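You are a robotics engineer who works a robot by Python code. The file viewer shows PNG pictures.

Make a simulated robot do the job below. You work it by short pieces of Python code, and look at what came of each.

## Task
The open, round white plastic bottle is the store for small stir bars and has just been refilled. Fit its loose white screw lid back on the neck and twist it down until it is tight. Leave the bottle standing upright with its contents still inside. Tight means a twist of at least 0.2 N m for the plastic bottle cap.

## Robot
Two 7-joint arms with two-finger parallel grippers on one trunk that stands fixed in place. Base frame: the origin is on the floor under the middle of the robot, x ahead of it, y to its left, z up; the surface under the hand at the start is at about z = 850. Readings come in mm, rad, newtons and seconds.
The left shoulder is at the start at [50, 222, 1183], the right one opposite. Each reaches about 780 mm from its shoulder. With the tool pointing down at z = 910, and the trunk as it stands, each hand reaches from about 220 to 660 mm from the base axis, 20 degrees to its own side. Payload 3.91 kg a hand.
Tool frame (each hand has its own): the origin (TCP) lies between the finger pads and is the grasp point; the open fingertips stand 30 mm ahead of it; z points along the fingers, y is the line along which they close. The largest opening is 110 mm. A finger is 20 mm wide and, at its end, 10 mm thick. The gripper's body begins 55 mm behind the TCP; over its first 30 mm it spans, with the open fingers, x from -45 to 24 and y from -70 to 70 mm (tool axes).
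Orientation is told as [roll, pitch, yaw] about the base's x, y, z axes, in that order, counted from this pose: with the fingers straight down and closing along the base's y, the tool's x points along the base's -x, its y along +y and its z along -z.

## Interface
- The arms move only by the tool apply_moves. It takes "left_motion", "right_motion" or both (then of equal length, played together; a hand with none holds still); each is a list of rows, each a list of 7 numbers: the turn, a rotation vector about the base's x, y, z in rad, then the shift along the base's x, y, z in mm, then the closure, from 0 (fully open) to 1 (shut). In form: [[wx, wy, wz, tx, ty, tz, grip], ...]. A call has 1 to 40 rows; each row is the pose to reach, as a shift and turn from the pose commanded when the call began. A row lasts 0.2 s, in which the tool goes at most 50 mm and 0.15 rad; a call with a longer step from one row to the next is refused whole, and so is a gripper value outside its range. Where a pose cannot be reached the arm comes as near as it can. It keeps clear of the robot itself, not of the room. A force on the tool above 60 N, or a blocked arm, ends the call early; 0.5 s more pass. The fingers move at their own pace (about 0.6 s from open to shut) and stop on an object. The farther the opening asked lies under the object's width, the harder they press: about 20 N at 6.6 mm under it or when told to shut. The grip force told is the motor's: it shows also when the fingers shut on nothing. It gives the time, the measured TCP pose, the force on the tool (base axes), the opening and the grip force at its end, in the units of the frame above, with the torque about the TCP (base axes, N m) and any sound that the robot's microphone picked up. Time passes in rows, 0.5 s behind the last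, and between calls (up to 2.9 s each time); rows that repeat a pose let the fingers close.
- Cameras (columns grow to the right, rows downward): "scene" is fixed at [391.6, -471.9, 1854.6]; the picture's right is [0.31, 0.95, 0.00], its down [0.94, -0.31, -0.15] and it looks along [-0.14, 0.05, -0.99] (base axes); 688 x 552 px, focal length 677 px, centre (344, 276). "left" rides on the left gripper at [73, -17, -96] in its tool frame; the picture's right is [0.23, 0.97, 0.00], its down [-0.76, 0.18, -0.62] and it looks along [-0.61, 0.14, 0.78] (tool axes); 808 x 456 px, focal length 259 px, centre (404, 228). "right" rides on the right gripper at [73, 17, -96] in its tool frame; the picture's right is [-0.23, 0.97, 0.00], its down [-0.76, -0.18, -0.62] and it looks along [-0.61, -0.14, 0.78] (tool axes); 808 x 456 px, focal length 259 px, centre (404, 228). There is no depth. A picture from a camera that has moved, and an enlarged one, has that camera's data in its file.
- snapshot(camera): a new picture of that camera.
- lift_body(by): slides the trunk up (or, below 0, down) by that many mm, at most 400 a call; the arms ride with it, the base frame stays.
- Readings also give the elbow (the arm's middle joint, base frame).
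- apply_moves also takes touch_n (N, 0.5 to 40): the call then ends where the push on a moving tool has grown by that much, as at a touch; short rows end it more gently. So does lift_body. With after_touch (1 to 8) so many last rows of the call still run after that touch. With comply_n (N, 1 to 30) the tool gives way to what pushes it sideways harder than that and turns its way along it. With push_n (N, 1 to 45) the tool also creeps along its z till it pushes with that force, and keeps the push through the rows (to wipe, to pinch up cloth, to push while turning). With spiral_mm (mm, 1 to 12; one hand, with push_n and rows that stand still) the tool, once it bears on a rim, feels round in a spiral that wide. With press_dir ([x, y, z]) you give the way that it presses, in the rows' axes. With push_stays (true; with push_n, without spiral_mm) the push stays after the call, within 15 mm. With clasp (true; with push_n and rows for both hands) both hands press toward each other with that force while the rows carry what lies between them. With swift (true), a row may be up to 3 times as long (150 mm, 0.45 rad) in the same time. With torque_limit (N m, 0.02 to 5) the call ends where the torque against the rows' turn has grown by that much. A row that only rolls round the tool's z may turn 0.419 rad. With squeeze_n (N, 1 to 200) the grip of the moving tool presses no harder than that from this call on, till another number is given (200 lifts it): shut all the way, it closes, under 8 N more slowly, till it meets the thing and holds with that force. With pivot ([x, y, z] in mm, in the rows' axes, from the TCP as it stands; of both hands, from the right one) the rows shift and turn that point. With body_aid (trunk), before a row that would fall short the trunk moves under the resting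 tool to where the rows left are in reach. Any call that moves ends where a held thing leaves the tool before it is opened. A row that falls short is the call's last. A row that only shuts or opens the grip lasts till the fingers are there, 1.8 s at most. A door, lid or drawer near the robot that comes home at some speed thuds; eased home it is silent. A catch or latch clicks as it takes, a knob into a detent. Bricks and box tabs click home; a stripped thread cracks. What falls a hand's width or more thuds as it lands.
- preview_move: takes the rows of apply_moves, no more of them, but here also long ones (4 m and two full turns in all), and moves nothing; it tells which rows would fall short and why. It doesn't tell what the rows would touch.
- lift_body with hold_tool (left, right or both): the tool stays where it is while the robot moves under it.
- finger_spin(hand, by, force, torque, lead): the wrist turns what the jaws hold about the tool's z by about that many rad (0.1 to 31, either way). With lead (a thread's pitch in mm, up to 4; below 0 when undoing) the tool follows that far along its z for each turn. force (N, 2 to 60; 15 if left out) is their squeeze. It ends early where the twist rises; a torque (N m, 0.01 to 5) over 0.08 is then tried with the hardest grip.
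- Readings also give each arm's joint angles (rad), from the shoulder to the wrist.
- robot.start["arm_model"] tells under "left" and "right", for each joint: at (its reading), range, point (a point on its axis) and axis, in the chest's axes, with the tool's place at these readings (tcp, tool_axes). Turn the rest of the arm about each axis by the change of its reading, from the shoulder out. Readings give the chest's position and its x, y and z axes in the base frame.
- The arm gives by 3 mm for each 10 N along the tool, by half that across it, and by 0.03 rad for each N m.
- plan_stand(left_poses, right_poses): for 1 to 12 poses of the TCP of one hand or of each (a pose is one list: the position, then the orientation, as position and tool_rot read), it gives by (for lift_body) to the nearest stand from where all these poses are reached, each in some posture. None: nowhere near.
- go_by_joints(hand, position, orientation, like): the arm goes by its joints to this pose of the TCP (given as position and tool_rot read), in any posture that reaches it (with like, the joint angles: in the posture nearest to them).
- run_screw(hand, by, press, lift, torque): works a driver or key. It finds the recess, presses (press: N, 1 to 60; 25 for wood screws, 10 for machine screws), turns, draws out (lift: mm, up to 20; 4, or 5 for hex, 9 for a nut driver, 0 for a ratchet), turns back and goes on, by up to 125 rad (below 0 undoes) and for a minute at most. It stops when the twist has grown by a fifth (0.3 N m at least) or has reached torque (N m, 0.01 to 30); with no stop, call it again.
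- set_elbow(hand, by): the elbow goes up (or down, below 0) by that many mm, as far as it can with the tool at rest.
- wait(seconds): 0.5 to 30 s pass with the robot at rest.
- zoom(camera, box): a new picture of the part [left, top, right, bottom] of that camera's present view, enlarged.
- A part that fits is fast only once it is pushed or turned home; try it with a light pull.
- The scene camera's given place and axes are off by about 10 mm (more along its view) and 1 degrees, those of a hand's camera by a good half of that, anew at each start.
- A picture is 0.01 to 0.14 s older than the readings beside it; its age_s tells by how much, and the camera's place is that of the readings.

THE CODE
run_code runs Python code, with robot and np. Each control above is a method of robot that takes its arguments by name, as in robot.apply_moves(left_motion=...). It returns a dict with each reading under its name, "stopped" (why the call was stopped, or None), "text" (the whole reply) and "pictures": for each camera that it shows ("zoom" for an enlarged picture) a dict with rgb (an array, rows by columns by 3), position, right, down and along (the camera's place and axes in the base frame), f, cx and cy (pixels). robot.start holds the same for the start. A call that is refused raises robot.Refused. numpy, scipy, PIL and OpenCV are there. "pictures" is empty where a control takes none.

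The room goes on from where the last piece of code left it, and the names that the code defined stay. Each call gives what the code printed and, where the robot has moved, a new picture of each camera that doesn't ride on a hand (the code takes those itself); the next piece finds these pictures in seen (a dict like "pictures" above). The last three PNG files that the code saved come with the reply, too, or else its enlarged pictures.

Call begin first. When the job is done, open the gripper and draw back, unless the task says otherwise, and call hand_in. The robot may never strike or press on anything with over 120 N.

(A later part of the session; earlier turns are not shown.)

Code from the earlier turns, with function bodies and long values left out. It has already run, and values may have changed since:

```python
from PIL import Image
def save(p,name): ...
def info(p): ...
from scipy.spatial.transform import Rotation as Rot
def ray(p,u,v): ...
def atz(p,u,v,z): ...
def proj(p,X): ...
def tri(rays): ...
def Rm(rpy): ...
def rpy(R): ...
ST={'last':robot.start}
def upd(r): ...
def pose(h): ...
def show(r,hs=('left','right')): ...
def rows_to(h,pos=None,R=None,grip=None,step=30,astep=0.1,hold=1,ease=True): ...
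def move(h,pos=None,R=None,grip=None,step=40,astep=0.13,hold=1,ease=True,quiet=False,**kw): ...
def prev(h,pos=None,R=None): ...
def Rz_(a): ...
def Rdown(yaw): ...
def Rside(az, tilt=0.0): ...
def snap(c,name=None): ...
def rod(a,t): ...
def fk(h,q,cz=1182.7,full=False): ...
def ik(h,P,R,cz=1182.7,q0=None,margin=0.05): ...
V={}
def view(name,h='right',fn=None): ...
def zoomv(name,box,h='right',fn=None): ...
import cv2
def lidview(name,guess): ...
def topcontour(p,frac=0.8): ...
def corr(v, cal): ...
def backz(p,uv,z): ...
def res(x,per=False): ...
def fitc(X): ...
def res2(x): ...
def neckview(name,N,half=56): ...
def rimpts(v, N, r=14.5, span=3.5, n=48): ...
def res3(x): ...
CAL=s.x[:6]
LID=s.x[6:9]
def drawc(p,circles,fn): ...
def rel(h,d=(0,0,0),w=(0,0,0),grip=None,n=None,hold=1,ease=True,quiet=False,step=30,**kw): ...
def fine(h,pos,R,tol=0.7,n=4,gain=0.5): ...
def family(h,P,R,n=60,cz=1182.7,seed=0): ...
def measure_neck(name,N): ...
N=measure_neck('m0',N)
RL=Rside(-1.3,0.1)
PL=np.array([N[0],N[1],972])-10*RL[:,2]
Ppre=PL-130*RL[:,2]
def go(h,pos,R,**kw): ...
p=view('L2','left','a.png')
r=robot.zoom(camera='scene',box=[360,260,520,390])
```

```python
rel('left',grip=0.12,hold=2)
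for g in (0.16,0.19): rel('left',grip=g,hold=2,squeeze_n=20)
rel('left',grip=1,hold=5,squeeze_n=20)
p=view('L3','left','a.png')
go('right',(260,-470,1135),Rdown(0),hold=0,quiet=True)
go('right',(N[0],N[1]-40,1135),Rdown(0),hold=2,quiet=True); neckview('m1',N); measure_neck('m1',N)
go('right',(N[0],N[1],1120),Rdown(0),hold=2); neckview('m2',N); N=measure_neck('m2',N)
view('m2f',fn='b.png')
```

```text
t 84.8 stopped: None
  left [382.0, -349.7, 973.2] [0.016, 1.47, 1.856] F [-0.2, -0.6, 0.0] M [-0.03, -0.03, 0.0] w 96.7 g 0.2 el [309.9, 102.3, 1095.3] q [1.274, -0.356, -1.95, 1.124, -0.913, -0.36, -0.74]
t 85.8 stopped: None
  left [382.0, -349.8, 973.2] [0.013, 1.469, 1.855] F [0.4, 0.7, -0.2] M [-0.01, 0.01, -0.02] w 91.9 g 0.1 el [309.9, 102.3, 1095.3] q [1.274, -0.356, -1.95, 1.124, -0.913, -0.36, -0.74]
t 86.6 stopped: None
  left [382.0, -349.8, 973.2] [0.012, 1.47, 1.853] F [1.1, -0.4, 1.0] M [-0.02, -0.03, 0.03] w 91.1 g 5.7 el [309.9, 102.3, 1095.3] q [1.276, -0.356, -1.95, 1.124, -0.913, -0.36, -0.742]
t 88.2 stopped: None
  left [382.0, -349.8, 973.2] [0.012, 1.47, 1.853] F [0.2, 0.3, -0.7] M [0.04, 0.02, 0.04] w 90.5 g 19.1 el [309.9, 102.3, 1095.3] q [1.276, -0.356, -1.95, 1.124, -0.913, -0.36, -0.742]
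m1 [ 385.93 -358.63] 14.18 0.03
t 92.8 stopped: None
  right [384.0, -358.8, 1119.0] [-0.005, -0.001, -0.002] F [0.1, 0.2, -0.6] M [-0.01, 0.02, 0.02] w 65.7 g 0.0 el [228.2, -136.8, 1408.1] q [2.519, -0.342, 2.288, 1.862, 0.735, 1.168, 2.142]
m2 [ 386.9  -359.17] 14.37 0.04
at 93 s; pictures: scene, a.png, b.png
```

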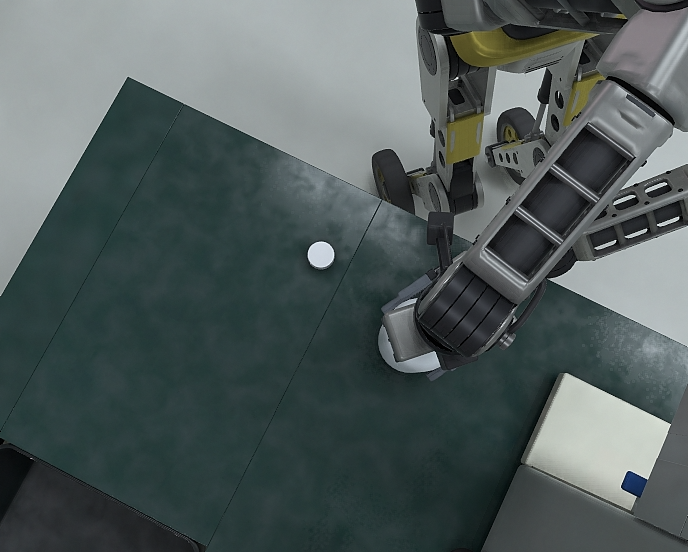

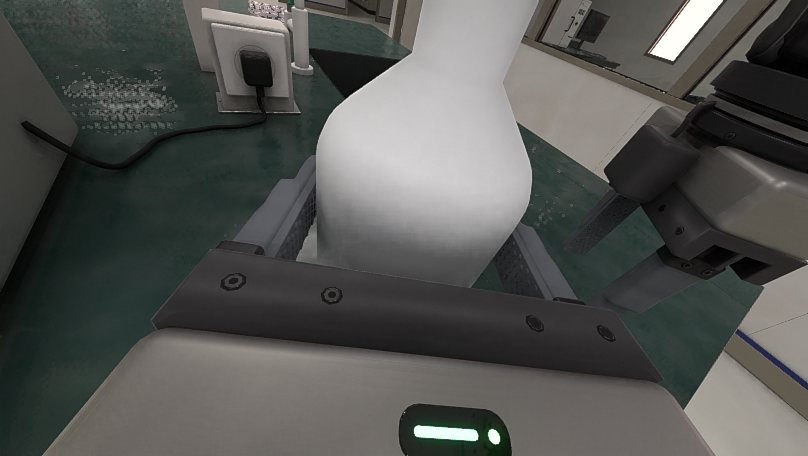

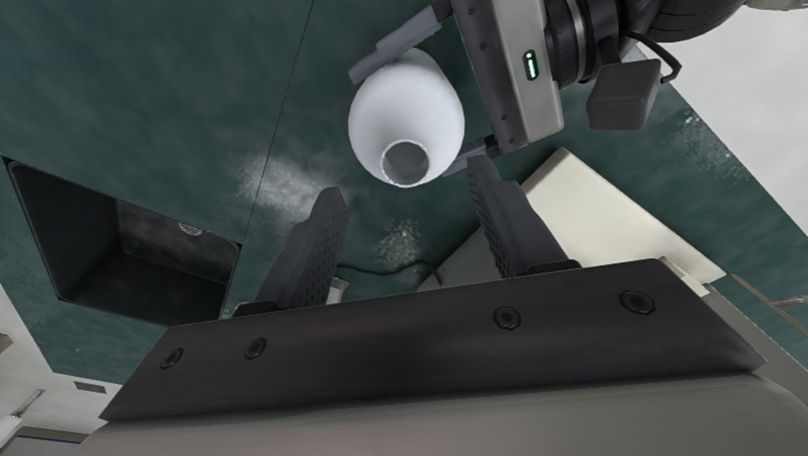

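```python
N=np.array([386.6,-359.0,1060.0])
go('right',(N[0]-10,N[1]-40,1135),Rdown(0),hold=0,quiet=True)
go('right',(260,-470,1125),Rdown(0),hold=0,quiet=True)
go('right',(LID[0],LID[1],915),Rdown(0),hold=1)
go('right',(LID[0],LID[1],890),Rdown(0),hold=1,step=8)
fine('right',np.array([LID[0],LID[1],888]),Rdown(0))
def measure_lid(name,guess,z=None):
    P,R=pose('right'); p=snap('right'); uv=proj(corr(dict(p=p,pose=(P,R)),CAL),guess)
    zoomv(name,[uv[0]-89,uv[1]-50,uv[0]+89,uv[1]+50])
    uv=topcontour(V[name]['p']); X=backz(corr(V[name],CAL),uv,guess[2]); c,r=fitc(X)
    e=np.abs(np.linalg.norm(X[:,:2]-c,axis=1)-r); X=X[e<np.percentile(e,75)]; c,r=fitc(X)
    C=np.r_[c,guess[2]]
    print(name,c.round(2),round(r,2),np.std(np.linalg.norm(X[:,:2]-c,axis=1)).round(2),'in tool',(R.T@(C-P)).round(2)); return C
measure_lid('k0',LID); save(V['k0']['p'],'z.png')
```

```text
t 97.4 stopped: None
  right [227.0, -441.4, 914.7] [-0.001, -0.001, -0.002] F [0.6, -0.5, -0.3] M [0.0, 0.03, -0.05] w 65.7 g 0.0 el [221.8, -366.5, 1383.5] q [2.499, 0.454, 2.388, 2.243, 0.831, 0.209, 1.478]
t 98.9 stopped: None
  right [225.4, -438.5, 890.5] [-0.001, -0.001, -0.002] F [-0.1, 0.4, 0.8] M [-0.03, -0.04, -0.03] w 65.7 g 0.1 el [216.7, -387.7, 1362.9] q [2.466, 0.555, 2.442, 2.218, 0.84, 0.117, 1.449]
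t 101.2 stopped: None
  right [226.3, -441.5, 888.3] [-0.002, -0.001, -0.001] F [-0.4, 0.8, 0.5] M [-0.03, 0.0, -0.02] w 65.7 g 0.0 el [217.0, -392.0, 1362.4] q [2.454, 0.565, 2.452, 2.206, 0.841, 0.115, 1.449]
k0 [ 224.72 -441.45] 19.05 0.09 in tool [ 1.61  0.09 21.78]
at 101 s; pictures: scene, z.png
```

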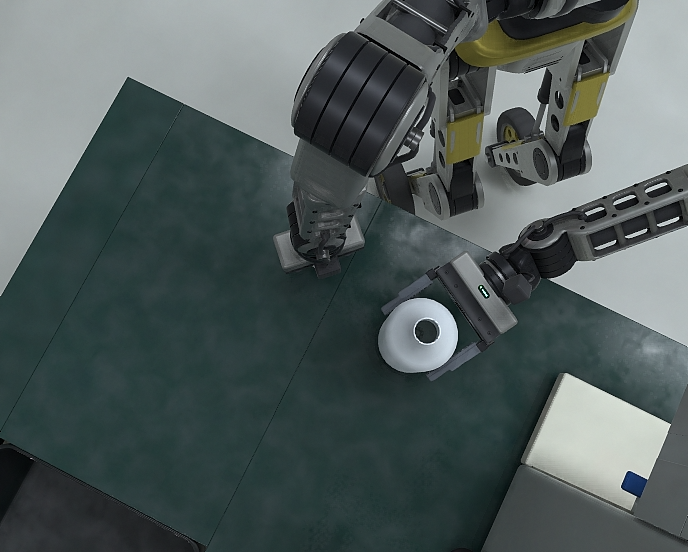

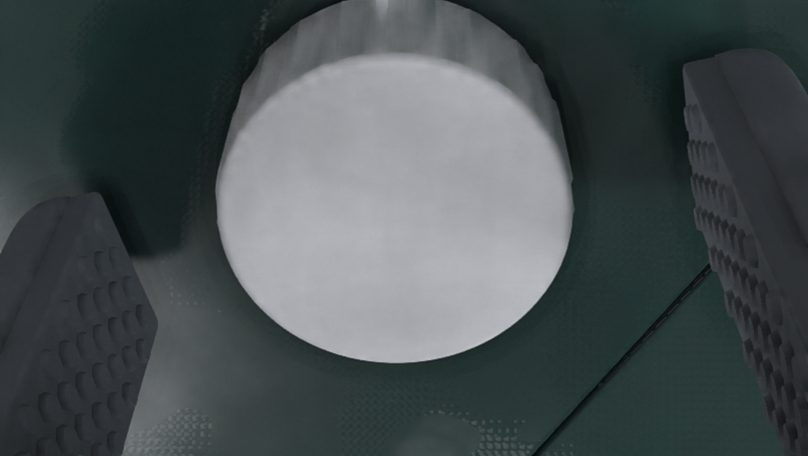

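```python
rel('right',(-1.0,0.3,-5.3),step=3)
C=measure_lid('k1',LID)
P,R=pose('right')
if np.linalg.norm(C[:2]-P[:2])>0.8:
    rel('right',np.r_[(C[:2]-P[:2])*0.5,0]); C=measure_lid('k1',LID)
rel('right',grip=0.6,hold=2,squeeze_n=20)
rel('right',grip=1,hold=5,squeeze_n=20)
C=measure_lid('k2',LID); PG,RG=pose('right')
rel('right',(0,0,40),step=12)
P,R=pose('right'); measure_lid('k3',P+R@RG.T@(C-PG)); save(V['k3']['p'],'z.png')
snap('left','a.png')
```

```text
t 102.2 stopped: None
  right [226.3, -439.3, 882.2] [-0.002, 0.001, -0.001] F [0.1, 0.2, 0.1] M [0.01, -0.02, 0.02] w 65.7 g 0.1 el [216.4, -396.7, 1357.1] q [2.447, 0.588, 2.464, 2.203, 0.841, 0.091, 1.442]
k1 [ 225.48 -440.3 ] 19.18 0.1 in tool [ 0.81 -0.97 15.69]
t 102.7 stopped: None
  right [225.0, -441.5, 882.0] [-0.002, 0.001, -0.001] F [0.6, 0.3, -0.6] M [-0.04, -0.01, 0.02] w 65.7 g 0.0 el [216.4, -396.7, 1357.1] q [2.447, 0.59, 2.461, 2.201, 0.84, 0.094, 1.44]
k1 [ 225.5 -439.7] 19.09 0.08 in tool [-0.51  1.83 15.48]
t 103.7 stopped: None
  right [225.1, -441.4, 882.0] [-0.002, 0.001, -0.001] F [0.2, -0.1, 0.5] M [-0.01, 0.0, -0.02] w 44.0 g 0.0 el [216.4, -396.7, 1357.1] q [2.447, 0.59, 2.461, 2.201, 0.84, 0.094, 1.44]
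t 105.3 stopped: None
  right [225.1, -441.5, 882.0] [-0.002, 0.001, -0.001] F [-0.6, 0.3, -1.2] M [-0.01, 0.0, 0.01] w 38.6 g 20.0 el [216.4, -396.7, 1357.1] q [2.447, 0.59, 2.461, 2.201, 0.84, 0.094, 1.44]
k2 [ 225.37 -440.  ] 19.16 0.44 in tool [-0.29  1.53 15.48]
t 106.6 stopped: None
  right [224.9, -440.0, 923.1] [-0.002, -0.001, -0.003] F [-0.4, -0.5, 0.1] M [-0.02, -0.03, 0.02] w 38.6 g 19.4 el [219.3, -359.1, 1389.1] q [2.519, 0.433, 2.368, 2.25, 0.798, 0.23, 1.51]
k3 [ 221.83 -439.67] 20.39 1.33 in tool [ 3.08  0.35 15.48]
at 107 s; pictures: scene, z.png, a.png
```

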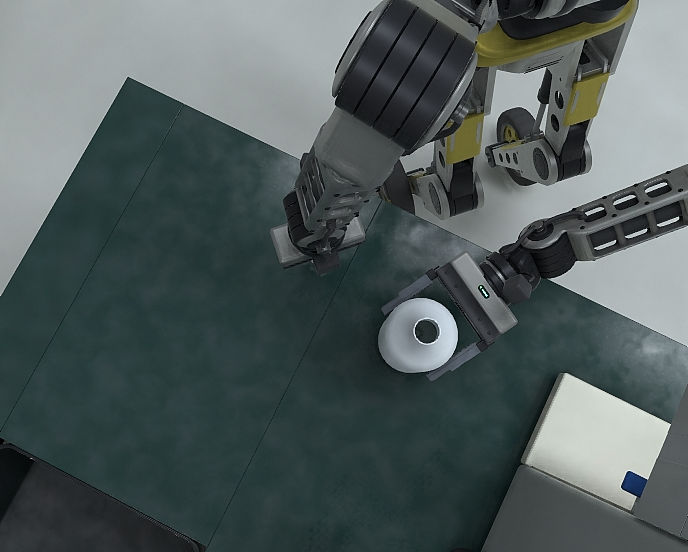

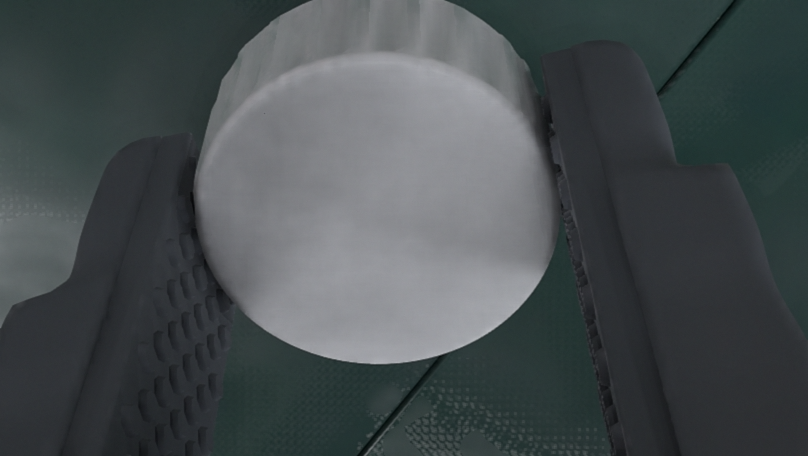

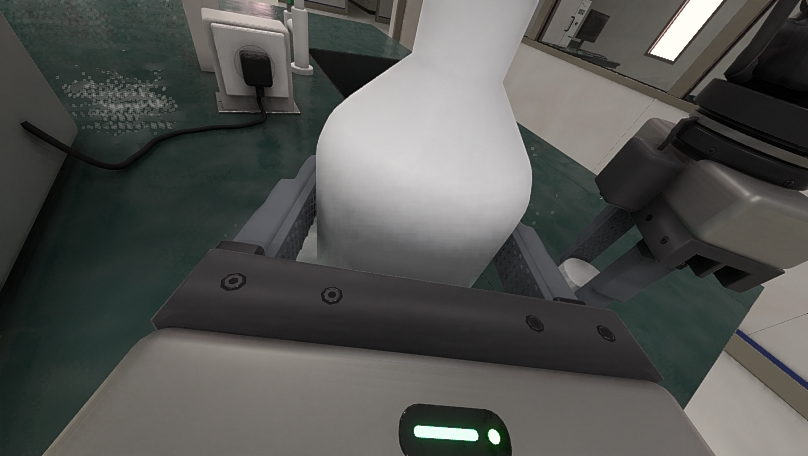

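```python
P,R=pose('right'); Ct=np.array([-0.3,1.5,15.5])
pc=corr(V['k3'],CAL)
pts=np.array([(196,200),(378,363),(558,195),(378,53),(240,307),(510,310),(250,100),(505,100)],float)
X=backz(pc,pts,(P+R@Ct)[2]); c,r=fitc(X); print(R.T@(np.r_[c,(P+R@Ct)[2]]-P),r)
drawc(pc,[(P+R@Ct,19.15,(255,0,0)),(P+R@(Ct+[0,0,16]),19.3,(0,255,0))],'z.png')
# neck as it was seen when gripped
for k in ('g2','g3'):
    P_,R_=V[k]['pose']; g=P_+R_@np.array([0,0,12.5]); c=measure_neck(k,g); print(R_.T@(c-P_))
go('right',(240,-465,1000),Rdown(0),hold=0,quiet=True)
go('right',(260,-470,1125),Rdown(0),hold=0,quiet=True)
go('right',(N[0]-10,N[1]-40,1130),Rdown(0),hold=1)
prev('right',(N[0],N[1],1110),Rdown(2.4))
```

```text
[ 1.33755066 -1.13135976 15.50362517] 19.056431740640587
g2 [ 470.33 -532.76] 14.29 0.37
[ 1.10961862 -0.52059563 12.50294521]
g3 [ 383.55 -358.84] 14.01 0.25
[-0.412479   -1.00650918 12.49290497]
t 110.8 stopped: None
  right [375.4, -398.3, 1127.7] [0.0, 0.003, 0.005] F [0.4, 0.8, -0.1] M [0.02, 0.01, 0.01] w 38.6 g 19.8 el [232.9, -167.8, 1410.2] q [2.506, -0.244, 2.215, 1.801, 0.688, 1.189, 2.073]
every row is in reach
at 111 s; pictures: scene, z.png
```

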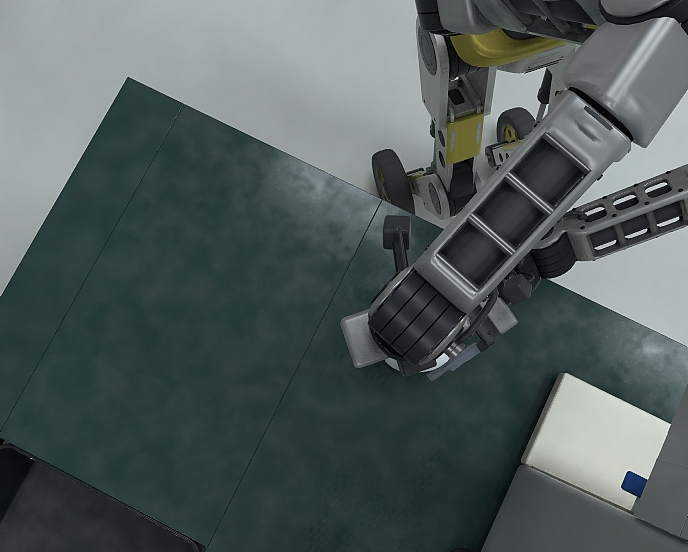

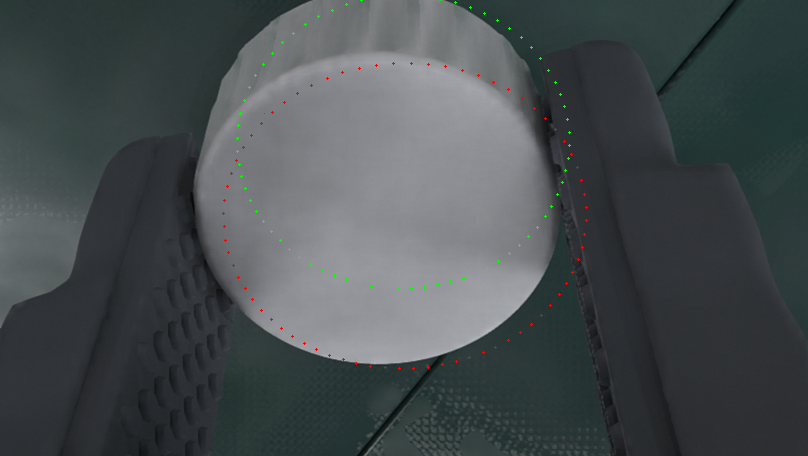

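```python
zoomv('k4',[314,140,492,240],fn='b.png')
for k in ('k1','k2','k3','k4'):
    P_,R_=V[k]['pose']; p=V[k]['p']; print(k,(R_.T@(np.array(p['position'])-P_)).round(2),(R_.T@np.array(p['along'])).round(4),(R_.T@np.array(p['right'])).round(4),p['f'],p['cx'],p['cy'])
ims=[cv2.resize(np.asarray(V[k]['p']['rgb']).astype(np.uint8),(606,342)) for k in ('k1','k2','k3','k4')]
Image.fromarray(np.vstack([np.hstack(ims[i*2:i*2+2]) for i in range(2)])).save('m.png')
snap('left','a.png')
```

```text
k1 [ 70.81  18.64 -96.07] [-0.6071 -0.1416  0.7819] [-0.2286  0.9735 -0.0012] 1175.8 413.1 350.6
k2 [ 70.91  18.64 -96.07] [-0.607  -0.1418  0.7819] [-0.2287  0.9735 -0.0011] 1175.8 413.1 350.6
k3 [ 72.15  16.19 -95.6 ] [-0.6065 -0.1425  0.7822] [-2.286e-01  9.735e-01  2.000e-04] 1175.8 381.3 346.0
k4 [ 70.31  16.85 -96.99] [-0.6066 -0.1395  0.7827] [-0.2258  0.9742 -0.0013] 1175.8 408.5 400.5
at 111 s; pictures: b.png, m.png, a.png
```

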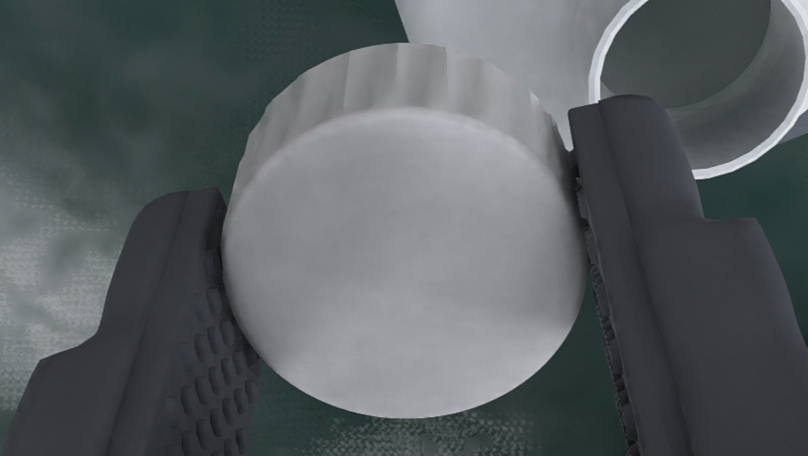

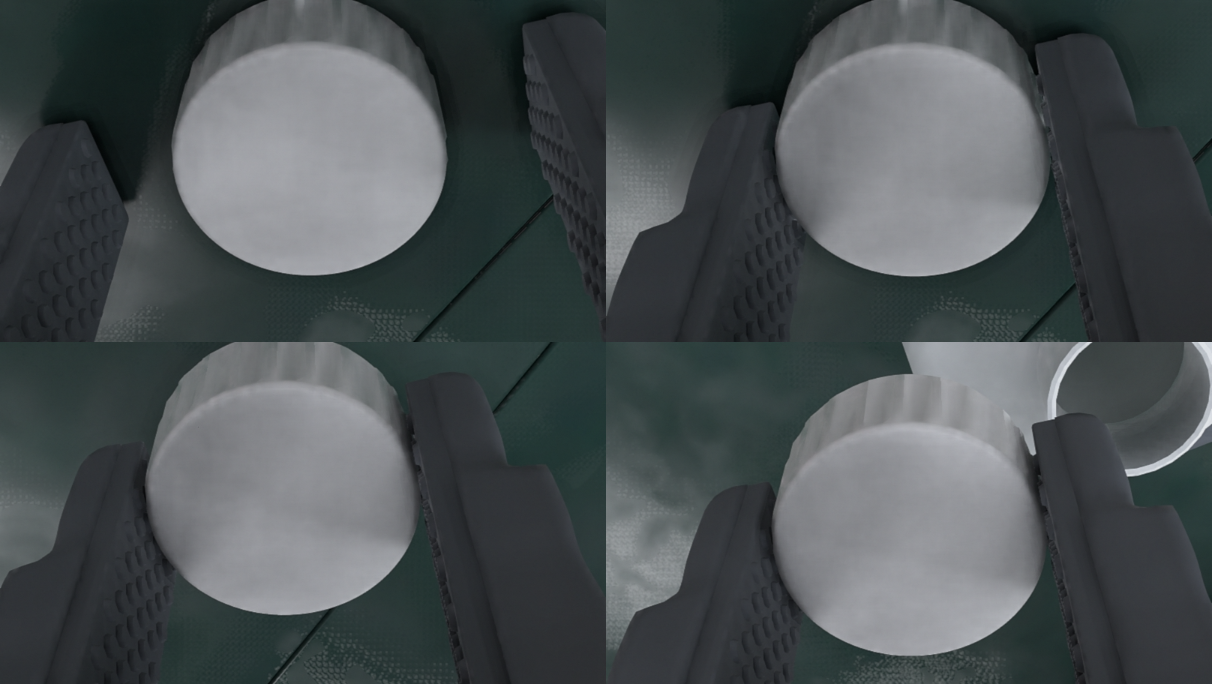

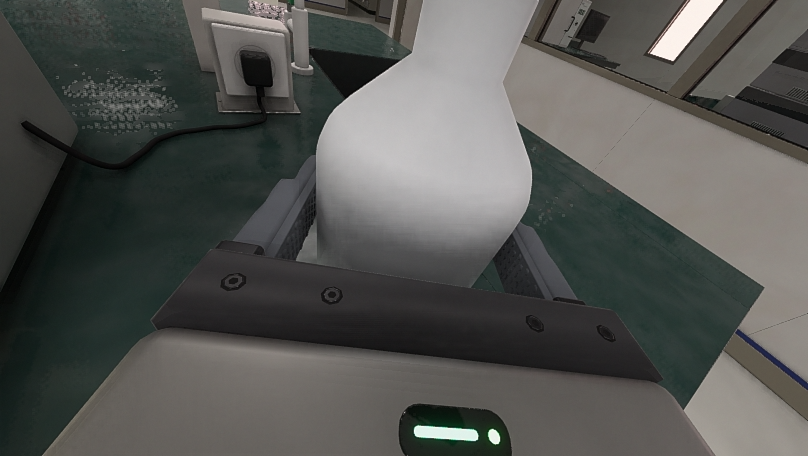

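```python
ks=[k for k in V if not k.startswith('L')]
cs=np.array([V[k]['pose'][1].T@(np.array(V[k]['p']['position'])-V[k]['pose'][0]) for k in ks]); print(cs.mean(0),cs.std(0),len(cs))
def camR(p): return np.column_stack([p['right'],p['down'],p['along']])
RC=Rot.from_matrix(np.array([V[k]['pose'][1].T@camR(V[k]['p']) for k in ks])).mean().as_matrix(); CT=cs.mean(0)
def pose_from(p):
    R=Rot.from_matrix(camR(p)@RC.T).as_matrix(); return np.array(p['position'])-R@CT,R
def cpose():
    return pose_from(snap('right'))
P,R=pose_from(V['k2']['p']); print('lid in tool',R.T@(np.array([225.37,-440.0,866.5])-P),P)
P,R=pose_from(V['k3']['p']); X=backz(corr(V['k3'],CAL),pts,P[2]-16); c,r=fitc(X); print(R.T@(np.r_[c,P[2]-16]-P),r)
for k in ('k0','k1'):
    print(k,pose_from(V[k]['p'])[0],V[k]['pose'][0])
for k in ('g2','g3'):
    P_,R_=pose_from(V[k]['p']); g=P_+R_@np.array([0,0,12.5]); c=measure_neck(k,g); print(R_.T@(c-P_))
print(pose_from(V['t']['p'])[0])
```

```text
[ 71.57882852  16.79241044 -95.87343606] [0.7897866  0.98247622 0.78875871] 31
lid in tool [ 0.35671954 -0.29081697 15.67852239] [ 225.74188483 -439.69494679  882.17789948]
[ 0.13830074 -0.53292185 16.0010884 ] 19.20490363954
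k0 [ 226.37516268 -441.29378124  887.20248572] [ 226.3 -441.5  888.3]
k1 [ 225.74807274 -439.6741865   882.17881079] [ 225.  -441.5  882. ]
g2 [ 470.14 -532.72] 14.28 0.34
[ 0.32664583 -0.47337796 12.49950117]
g3 [ 383.8  -359.35] 14.33 0.23
[ 0.20273563 -0.7062112  12.49851912]
[ 226.27358732 -440.08055669  879.9264427 ]
at 111 s; pictures: none, as the robot has not moved
```

```python
LT=np.array([0.2,-0.5,15.8])
YAW=2.4
go('right',(N[0]+25,N[1]-23,1115),Rdown(YAW),hold=2,astep=0.15)
neckview('m3',N); save(V['m3']['p'],'b.png'); measure_neck('m3',N)
def cfine(target,Rt,tol=0.45,n=6,gain=0.6,usez=True):
    for i in range(n):
        P,R=cpose(); d=np.array(target)-(P+R@np.array([LT[0],LT[1],0])); w=Rot.from_matrix(Rt@R.T).as_rotvec()
        if not usez: d[2]=0
        print('  err',d.round(2),w.round(4))
        if np.linalg.norm(d[:2])<tol and abs(d[2])<1 and np.linalg.norm(w[:2])<0.006: break
        r=rel('right',d*gain,w*gain,quiet=True,step=10)
        if r['stopped']: break
go('right',(N[0],N[1],1100),Rdown(YAW),hold=1,step=10)
cfine((N[0],N[1],1097),Rdown(YAW))
zoomv('k5',[314,110,492,240],fn='z.png')
view('k5f',fn='a.png')
```

```text
t 116.1 stopped: None
  right [412.2, -382.1, 1116.5] [-0.004, -0.001, 2.398] F [-0.3, -0.3, -0.3] M [0.05, -0.01, 0.02] w 38.6 g 20.3 el [231.4, -181.8, 1415.2] q [2.524, -0.175, 2.386, 1.709, 0.592, 1.126, -0.134]
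m3 [ 385.86 -359.12] 15.23 1.36
t 117.6 stopped: None
  right [386.4, -357.3, 1098.9] [-0.004, -0.001, 2.397] F [-0.6, 0.0, 1.0] M [0.0, 0.0, 0.02] w 38.6 g 19.9 el [219.8, -162.2, 1421.4] q [2.573, -0.244, 2.423, 1.878, 0.634, 1.042, -0.169]
  err [-1.88 -0.05 -2.92] [-0.0044  0.002   0.004 ]
  err [-1.78  0.7  -0.1 ] [ 0.0061 -0.0009  0.0053]
  err [ 0.74 -1.38 -1.02] [-0.0027  0.0017 -0.0059]
  err [-1.15 -0.86  0.39] [-0.0025  0.0016 -0.0058]
  err [ 0.86  1.03 -0.63] [ 0.0052 -0.0006  0.0025]
  err [0.7  0.62 1.25] [ 0.0063 -0.0003  0.0029]
at 121 s; pictures: scene, b.png, z.png, a.png
```

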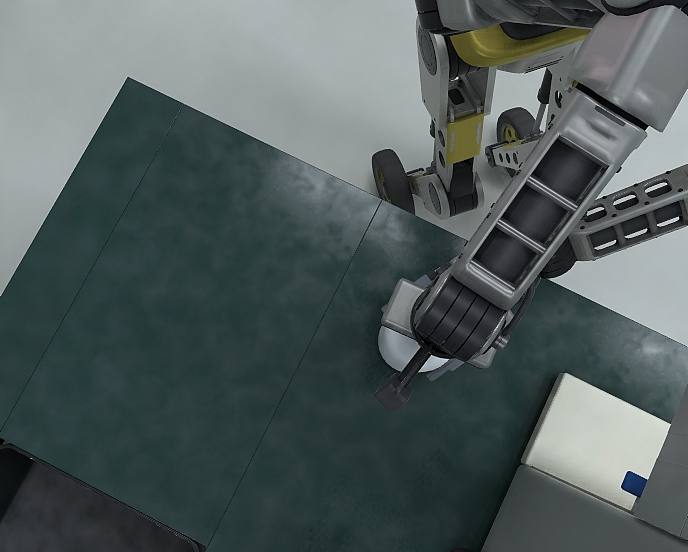

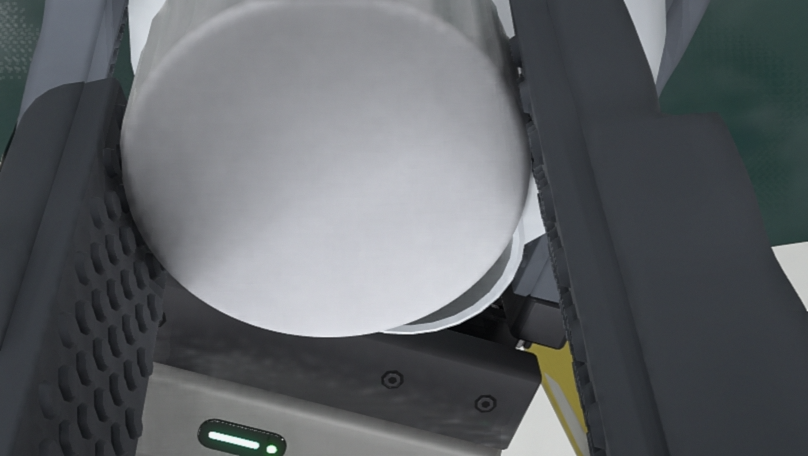

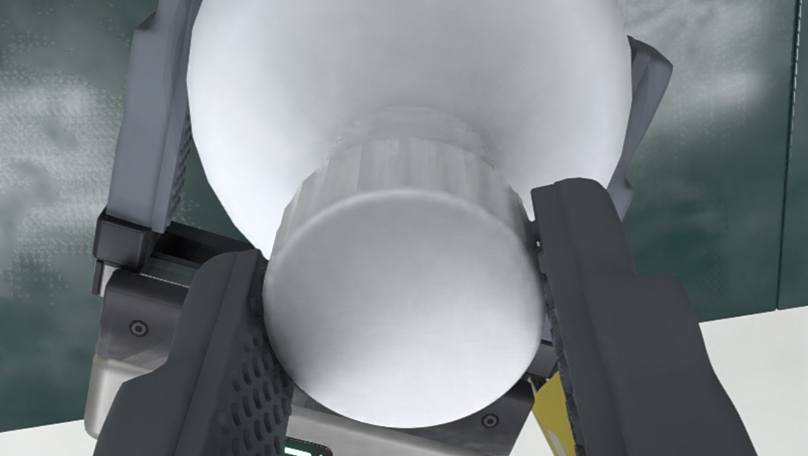

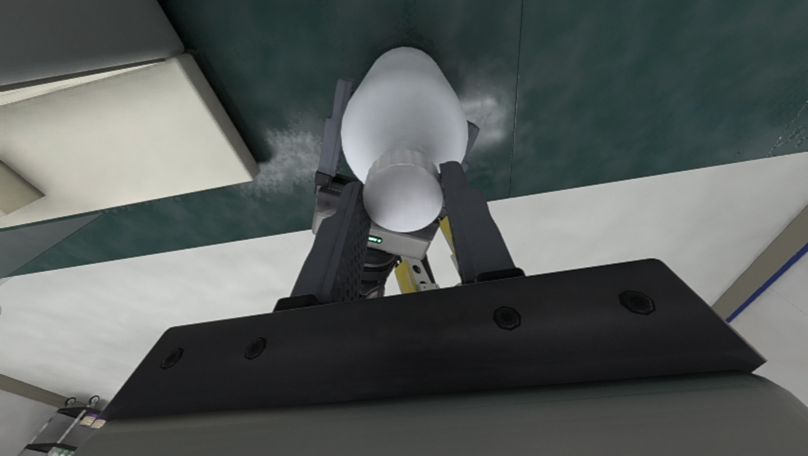

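```python
def st():
    P,R=cpose(); r=ST['last']
    print('   cam-TCP',P.round(1),'off',(P+R@np.array([LT[0],LT[1],0])-N).round(1),'rpy',rpy(R).round(3),'| L F',r['left_ft_force'],'M',r['left_moment'],'w',r['left_gripper_width']); return P,R
st()
r=rel('right',(0,0,-18),n=24,ease=False,touch_n=3)
st()
r=upd(robot.wait(seconds=1)); show(r)
zoomv('k6',[314,110,492,240],fn='z.png')
snap('left','a.png')
```

```text
cam-TCP [ 386.1 -360.1 1096.8] off [-0.  -0.9 36.8] rpy [ 0.    -0.009  2.398] | L F [-0.4, -0.3, -0.7] M [0.02, 0.01, 0.0] w 90.5
t 123.6 stopped: stopped in row 12 (right hand): the force on the tool changed by as much as was asked; the commanded pose now lies on the row's line, as far along as the tool got
  right [386.0, -359.5, 1092.6] [0.001, -0.009, 2.395] F [0.7, 0.6, 0.6] M [0.0, 0.05, -0.05] w 38.6 g 19.8 el [226.7, -162.8, 1420.7] q [2.557, -0.237, 2.426, 1.885, 0.641, 1.03, -0.176]
   cam-TCP [ 386.8 -359.9 1091.5] off [ 0.6 -0.7 31.5] rpy [-1.000e-03 -1.000e-02  2.396e+00] | L F [0.4, -0.2, 0.6] M [0.02, 0.0, -0.02] w 90.5
t 124.6 stopped: None
  left [382.0, -349.8, 973.2] [0.014, 1.469, 1.855] F [0.4, -0.9, 0.2] M [0.01, 0.02, 0.02] w 90.5 g 18.7 el [309.9, 102.3, 1095.3] q [1.274, -0.356, -1.95, 1.124, -0.911, -0.36, -0.742]
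  right [386.1, -359.4, 1092.7] [0.001, -0.009, 2.395] F [-0.4, -0.2, -0.3] M [0.02, 0.01, -0.01] w 38.6 g 20.3 el [226.7, -162.8, 1420.7] q [2.557, -0.237, 2.426, 1.885, 0.641, 1.03, -0.176]
at 125 s; pictures: scene, z.png, a.png
```

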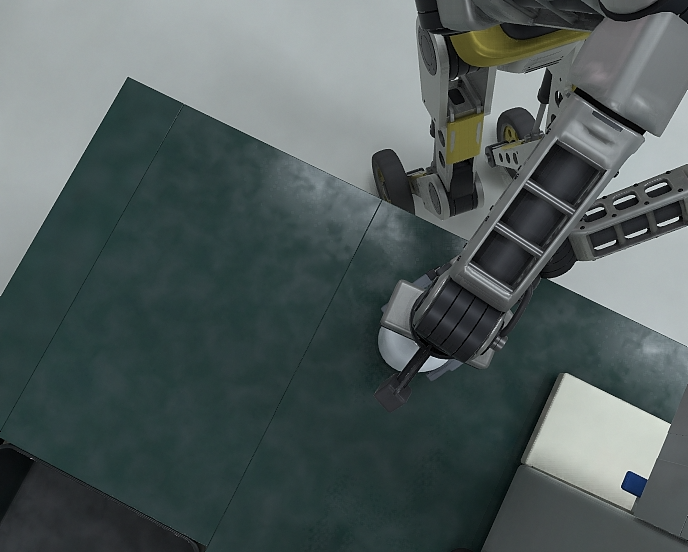

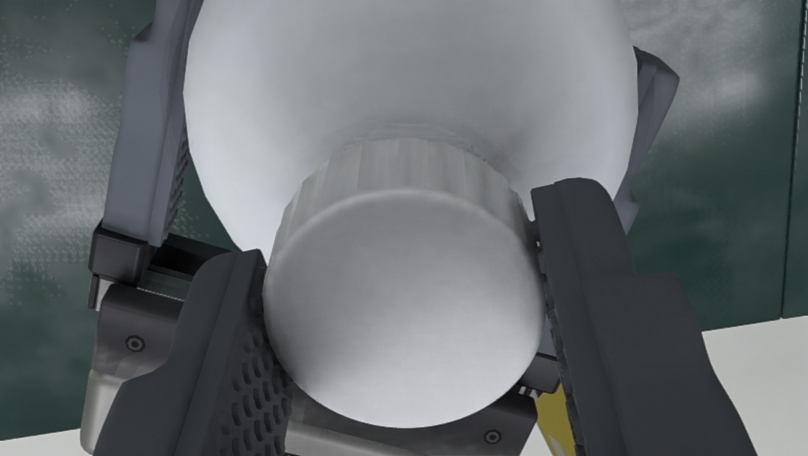

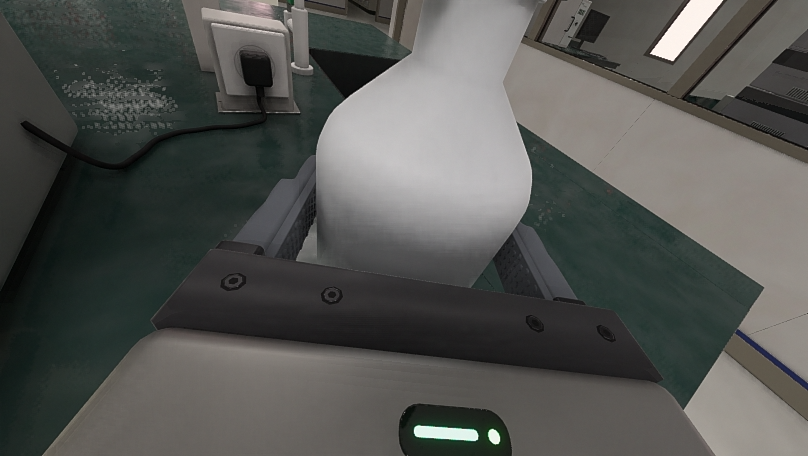

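```python
r=robot.zoom(camera='left',box=[380,0,580,112]); save(r['pictures']['zoom'],'a.png')
drawc(corr(V['k4'],CAL),[(N,14.3,(255,0,0)),(N,15.9,(0,255,0))],'t1.png')
drawc(corr(V['m3'],CAL),[(N,14.3,(255,0,0)),(N,15.9,(0,255,0))],'t2.png')
P,R=pose_from(V['k6']['p'])
drawc(corr(V['k6'],CAL),[(N-[0,0,20],15.9,(255,0,0)),(P+R@LT,19.15,(0,0,255)),(P+R@(LT+[0,0,16]),19.3,(0,255,0))],'t3.png')
Image.fromarray(np.vstack([np.asarray(Image.open(f)) for f in ('t1.png','t2.png')])).save('m.png')
Image.open('t3.png').save('z.png'); Image.open('a.png').save('b.png')
```

```text
at 125 s; pictures: m.png, z.png, b.png
```

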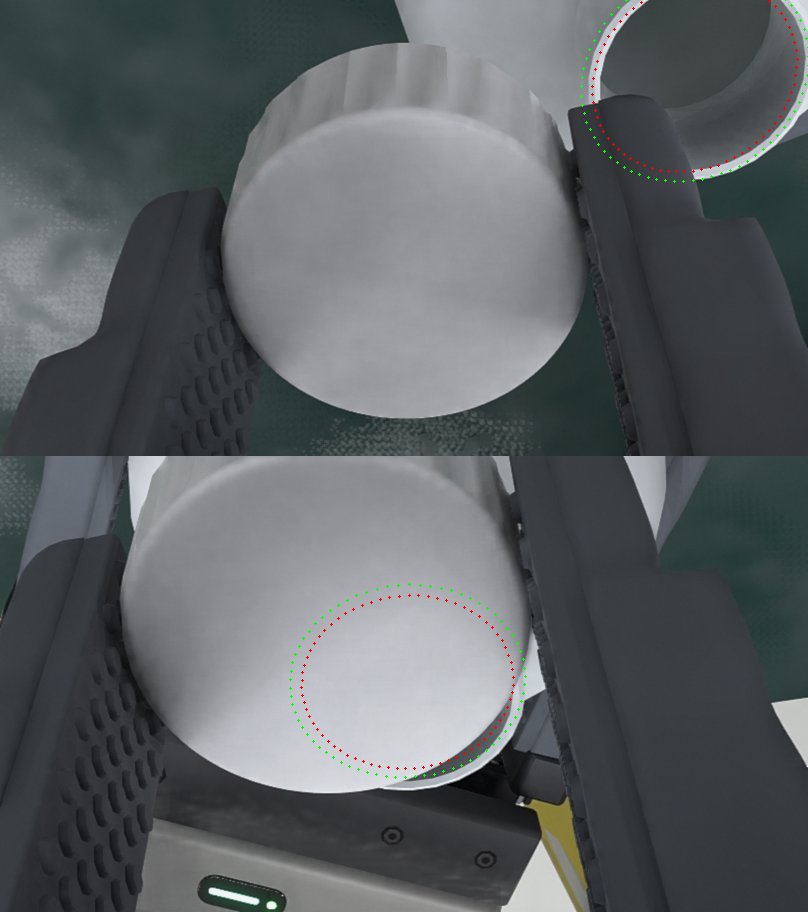

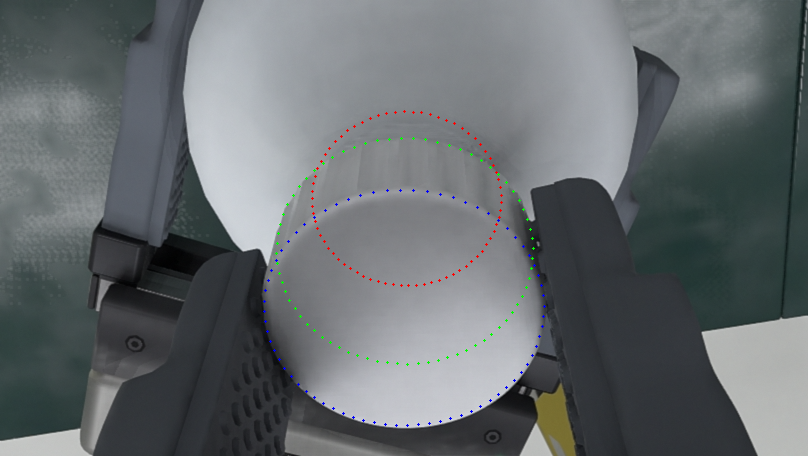

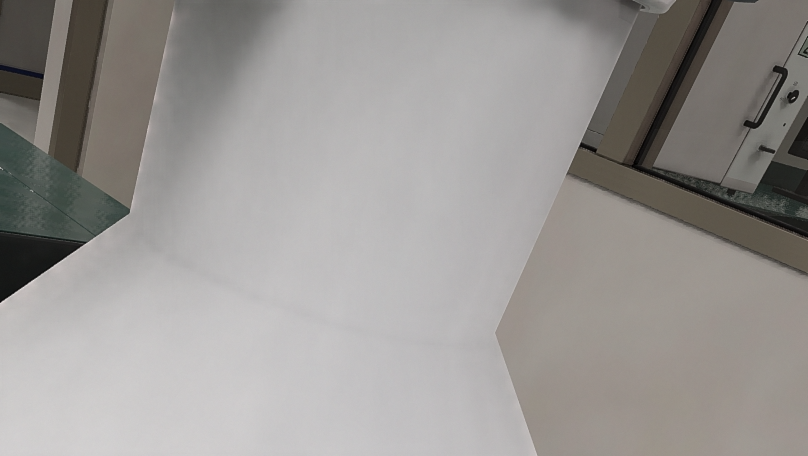

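```python
rel('right',(0,0,13),step=6,quiet=True)
Rt=Rdown(YAW)
est=[]
for i,d in enumerate([(-42,0),(-45,-14)]):
    T=N+Rt@np.array([d[0],d[1],0]); go('right',(T[0],T[1],1105),Rt,hold=2,step=15,quiet=True)
    neckview('p%d'%i,N); est.append(measure_neck('p%d'%i,N))
    drawc(corr(V['p%d'%i],CAL),[(est[-1],14.3,(255,0,0))],'t%d.png'%i)
Image.fromarray(np.vstack([np.asarray(Image.open(f)) for f in ('t0.png','t1.png')])).save('m.png')
```

```text
Traceback (most recent call last):
  File "code32", line 6, in <module>
    T=N+Rt@np.array([d[0],d[1],0]); go('right',(T[0],T[1],1105),Rt,hold=2,step=15,quiet=True)
                                    ~~^^^^^^^^^^^^^^^^^^^^^^^^^^^^^^^^^^^^^^^^^^^^^^^^^^^^^^^
  File "code20", line 5, in go
    raise RuntimeError(pr['text'])
RuntimeError: right hand would fall short: row 2 (row 2: the arm would meet the robot's body; short by 13.0 mm and 0.0 rad; another posture of the arm reaches the last pose; with body_aid the robot looks for a place from which the rows are in reach)
at 126 s; pictures: scene
```

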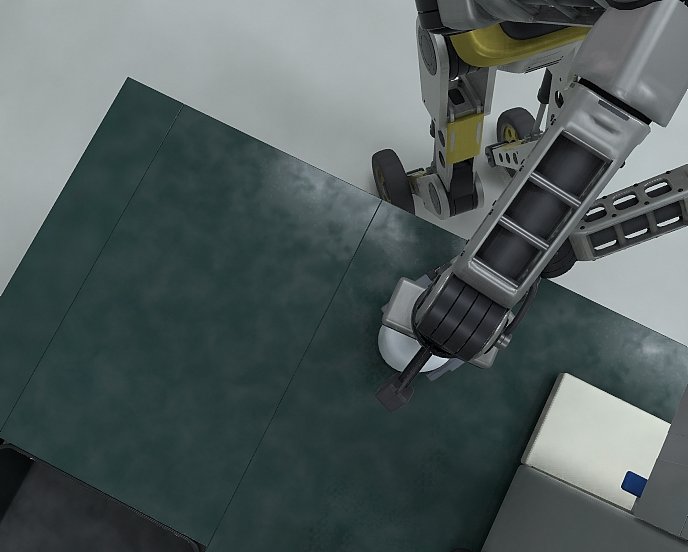

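```python
def measure_neck2(name,N,r0=14.3):
    uv=rimpts(V[name],N,r0,4,n=72); X=backz(corr(V[name],CAL),uv,N[2])[:,:2]
    best=None
    for dx in np.arange(-4,4.01,0.1):
        for dy in np.arange(-4,4.01,0.1):
            e=np.abs(np.linalg.norm(X-(N[:2]+[dx,dy]),axis=1)-r0); sc=np.exp(-(e/0.2)**2).sum()
            if best is None or sc>best[0]: best=(sc,dx,dy)
    c=N[:2]+best[1:]; print(name,c.round(2),'score',round(best[0],1),'hand',pose_from(V[name]['p'])[0].round(1)); return np.r_[c,N[2]]
est=[]
for i,(d,z) in enumerate([((0,0),1140),((52,0),1105),((0,0),1120)]):
    T=N+Rt@np.array([d[0],d[1],0]); go('right',(T[0],T[1],z),Rt,hold=2,step=15,quiet=True)
    neckview('p%d'%i,N); est.append(measure_neck2('p%d'%i,N))
    drawc(corr(V['p%d'%i],CAL),[(est[-1],14.3,(255,0,0))],'t%d.png'%i)
Image.fromarray(np.vstack([np.asarray(Image.open('t%d.png'%i)) for i in range(3)])).save('m.png')
```

```text
p0 [ 384.6 -357.3] score 38.5 hand [ 387.6 -360.7 1140.2]
p1 [ 385.7 -357.8] score 60.0 hand [ 426.6 -394.5 1104.8]
p2 [ 385.6 -357.7] score 24.2 hand [ 388.8 -359.  1120.4]
at 131 s; pictures: scene, t1.png, t2.png, m.png
```

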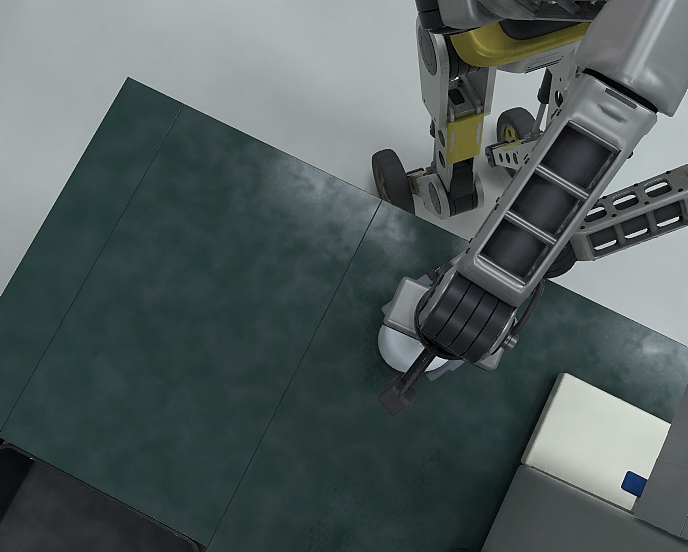

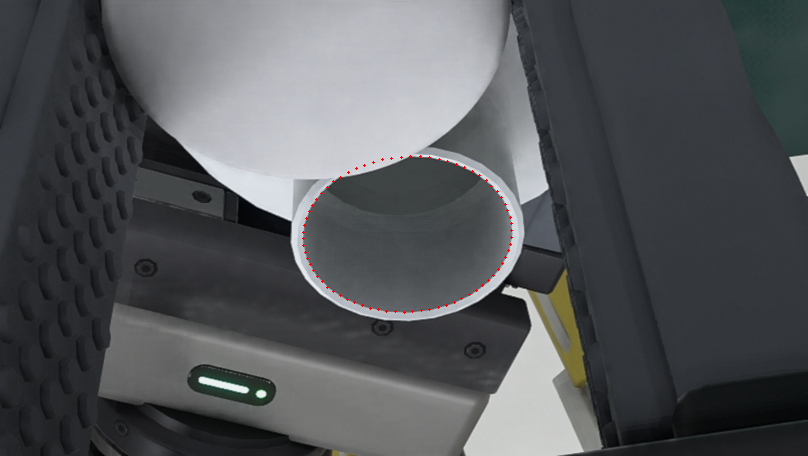

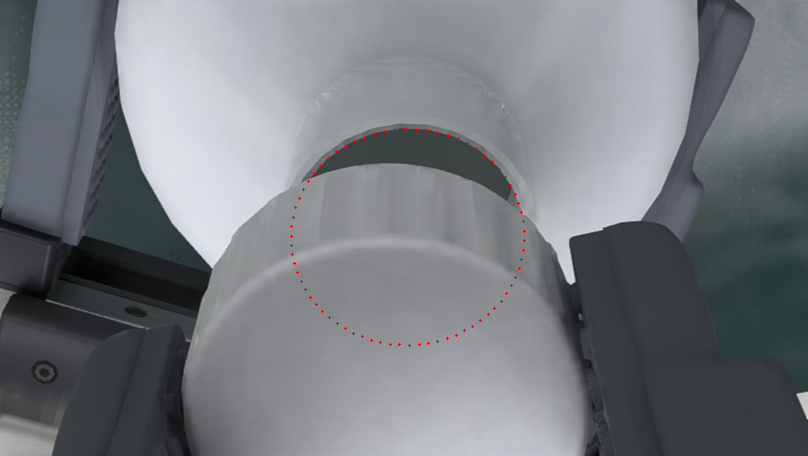

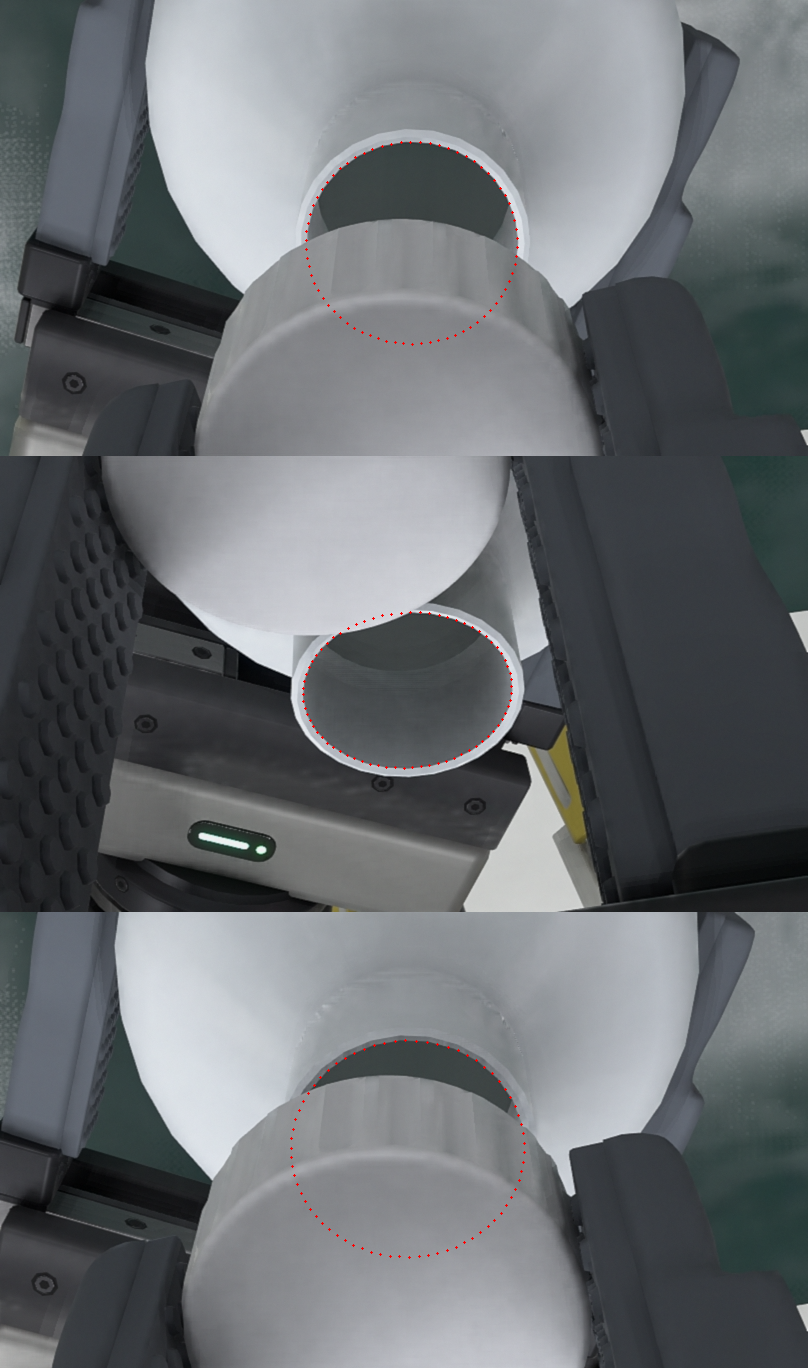

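```python
N=np.array([385.5,-357.7,1060.0])
P,R=cpose(); d=np.array([N[0],N[1],1096])-(P+R@np.array([LT[0],LT[1],0]))
rel('right',d,Rot.from_matrix(Rt@R.T).as_rotvec()*0.5,step=8,quiet=True)
cfine((N[0],N[1],1096),Rt,tol=0.6,gain=0.4)
st()
r=rel('right',(0,0,-18),n=24,ease=False,touch_n=4)
st()
zoomv('k7',[314,110,492,240],fn='z.png')
r=robot.zoom(camera='left',box=[380,0,580,112]); save(r['pictures']['zoom'],'a.png')
```

```text
err [-0.61  0.14 -0.52] [-0.0012  0.002   0.0045]
  err [-0.33  0.15 -0.9 ] [-0.0011  0.0023  0.0044]
   cam-TCP [ 385.3 -358.1 1096.9] off [ 0.3 -0.2 36.9] rpy [-2.000e-03  1.000e-03  2.396e+00] | L F [-1.1, 0.3, -0.1] M [-0.02, -0.01, 0.01] w 90.5
t 137.7 stopped: stopped in row 24 (right hand): the force on the tool changed by as much as was asked; the commanded pose now lies on the row's line, as far along as the tool got
  right [383.5, -358.2, 1081.5] [-0.005, -0.001, 2.397] F [-1.2, 0.0, 0.9] M [-0.01, 0.07, -0.02] w 38.6 g 19.7 el [224.7, -163.9, 1415.9] q [2.548, -0.239, 2.436, 1.915, 0.665, 0.986, -0.195]
   cam-TCP [ 385.  -358.5 1081.4] off [-0.  -0.5 21.4] rpy [-3.000e-03  1.000e-03  2.396e+00] | L F [0.2, 0.2, 0.6] M [-0.07, -0.02, -0.01] w 90.5
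at 138 s; pictures: scene, z.png, a.png
```

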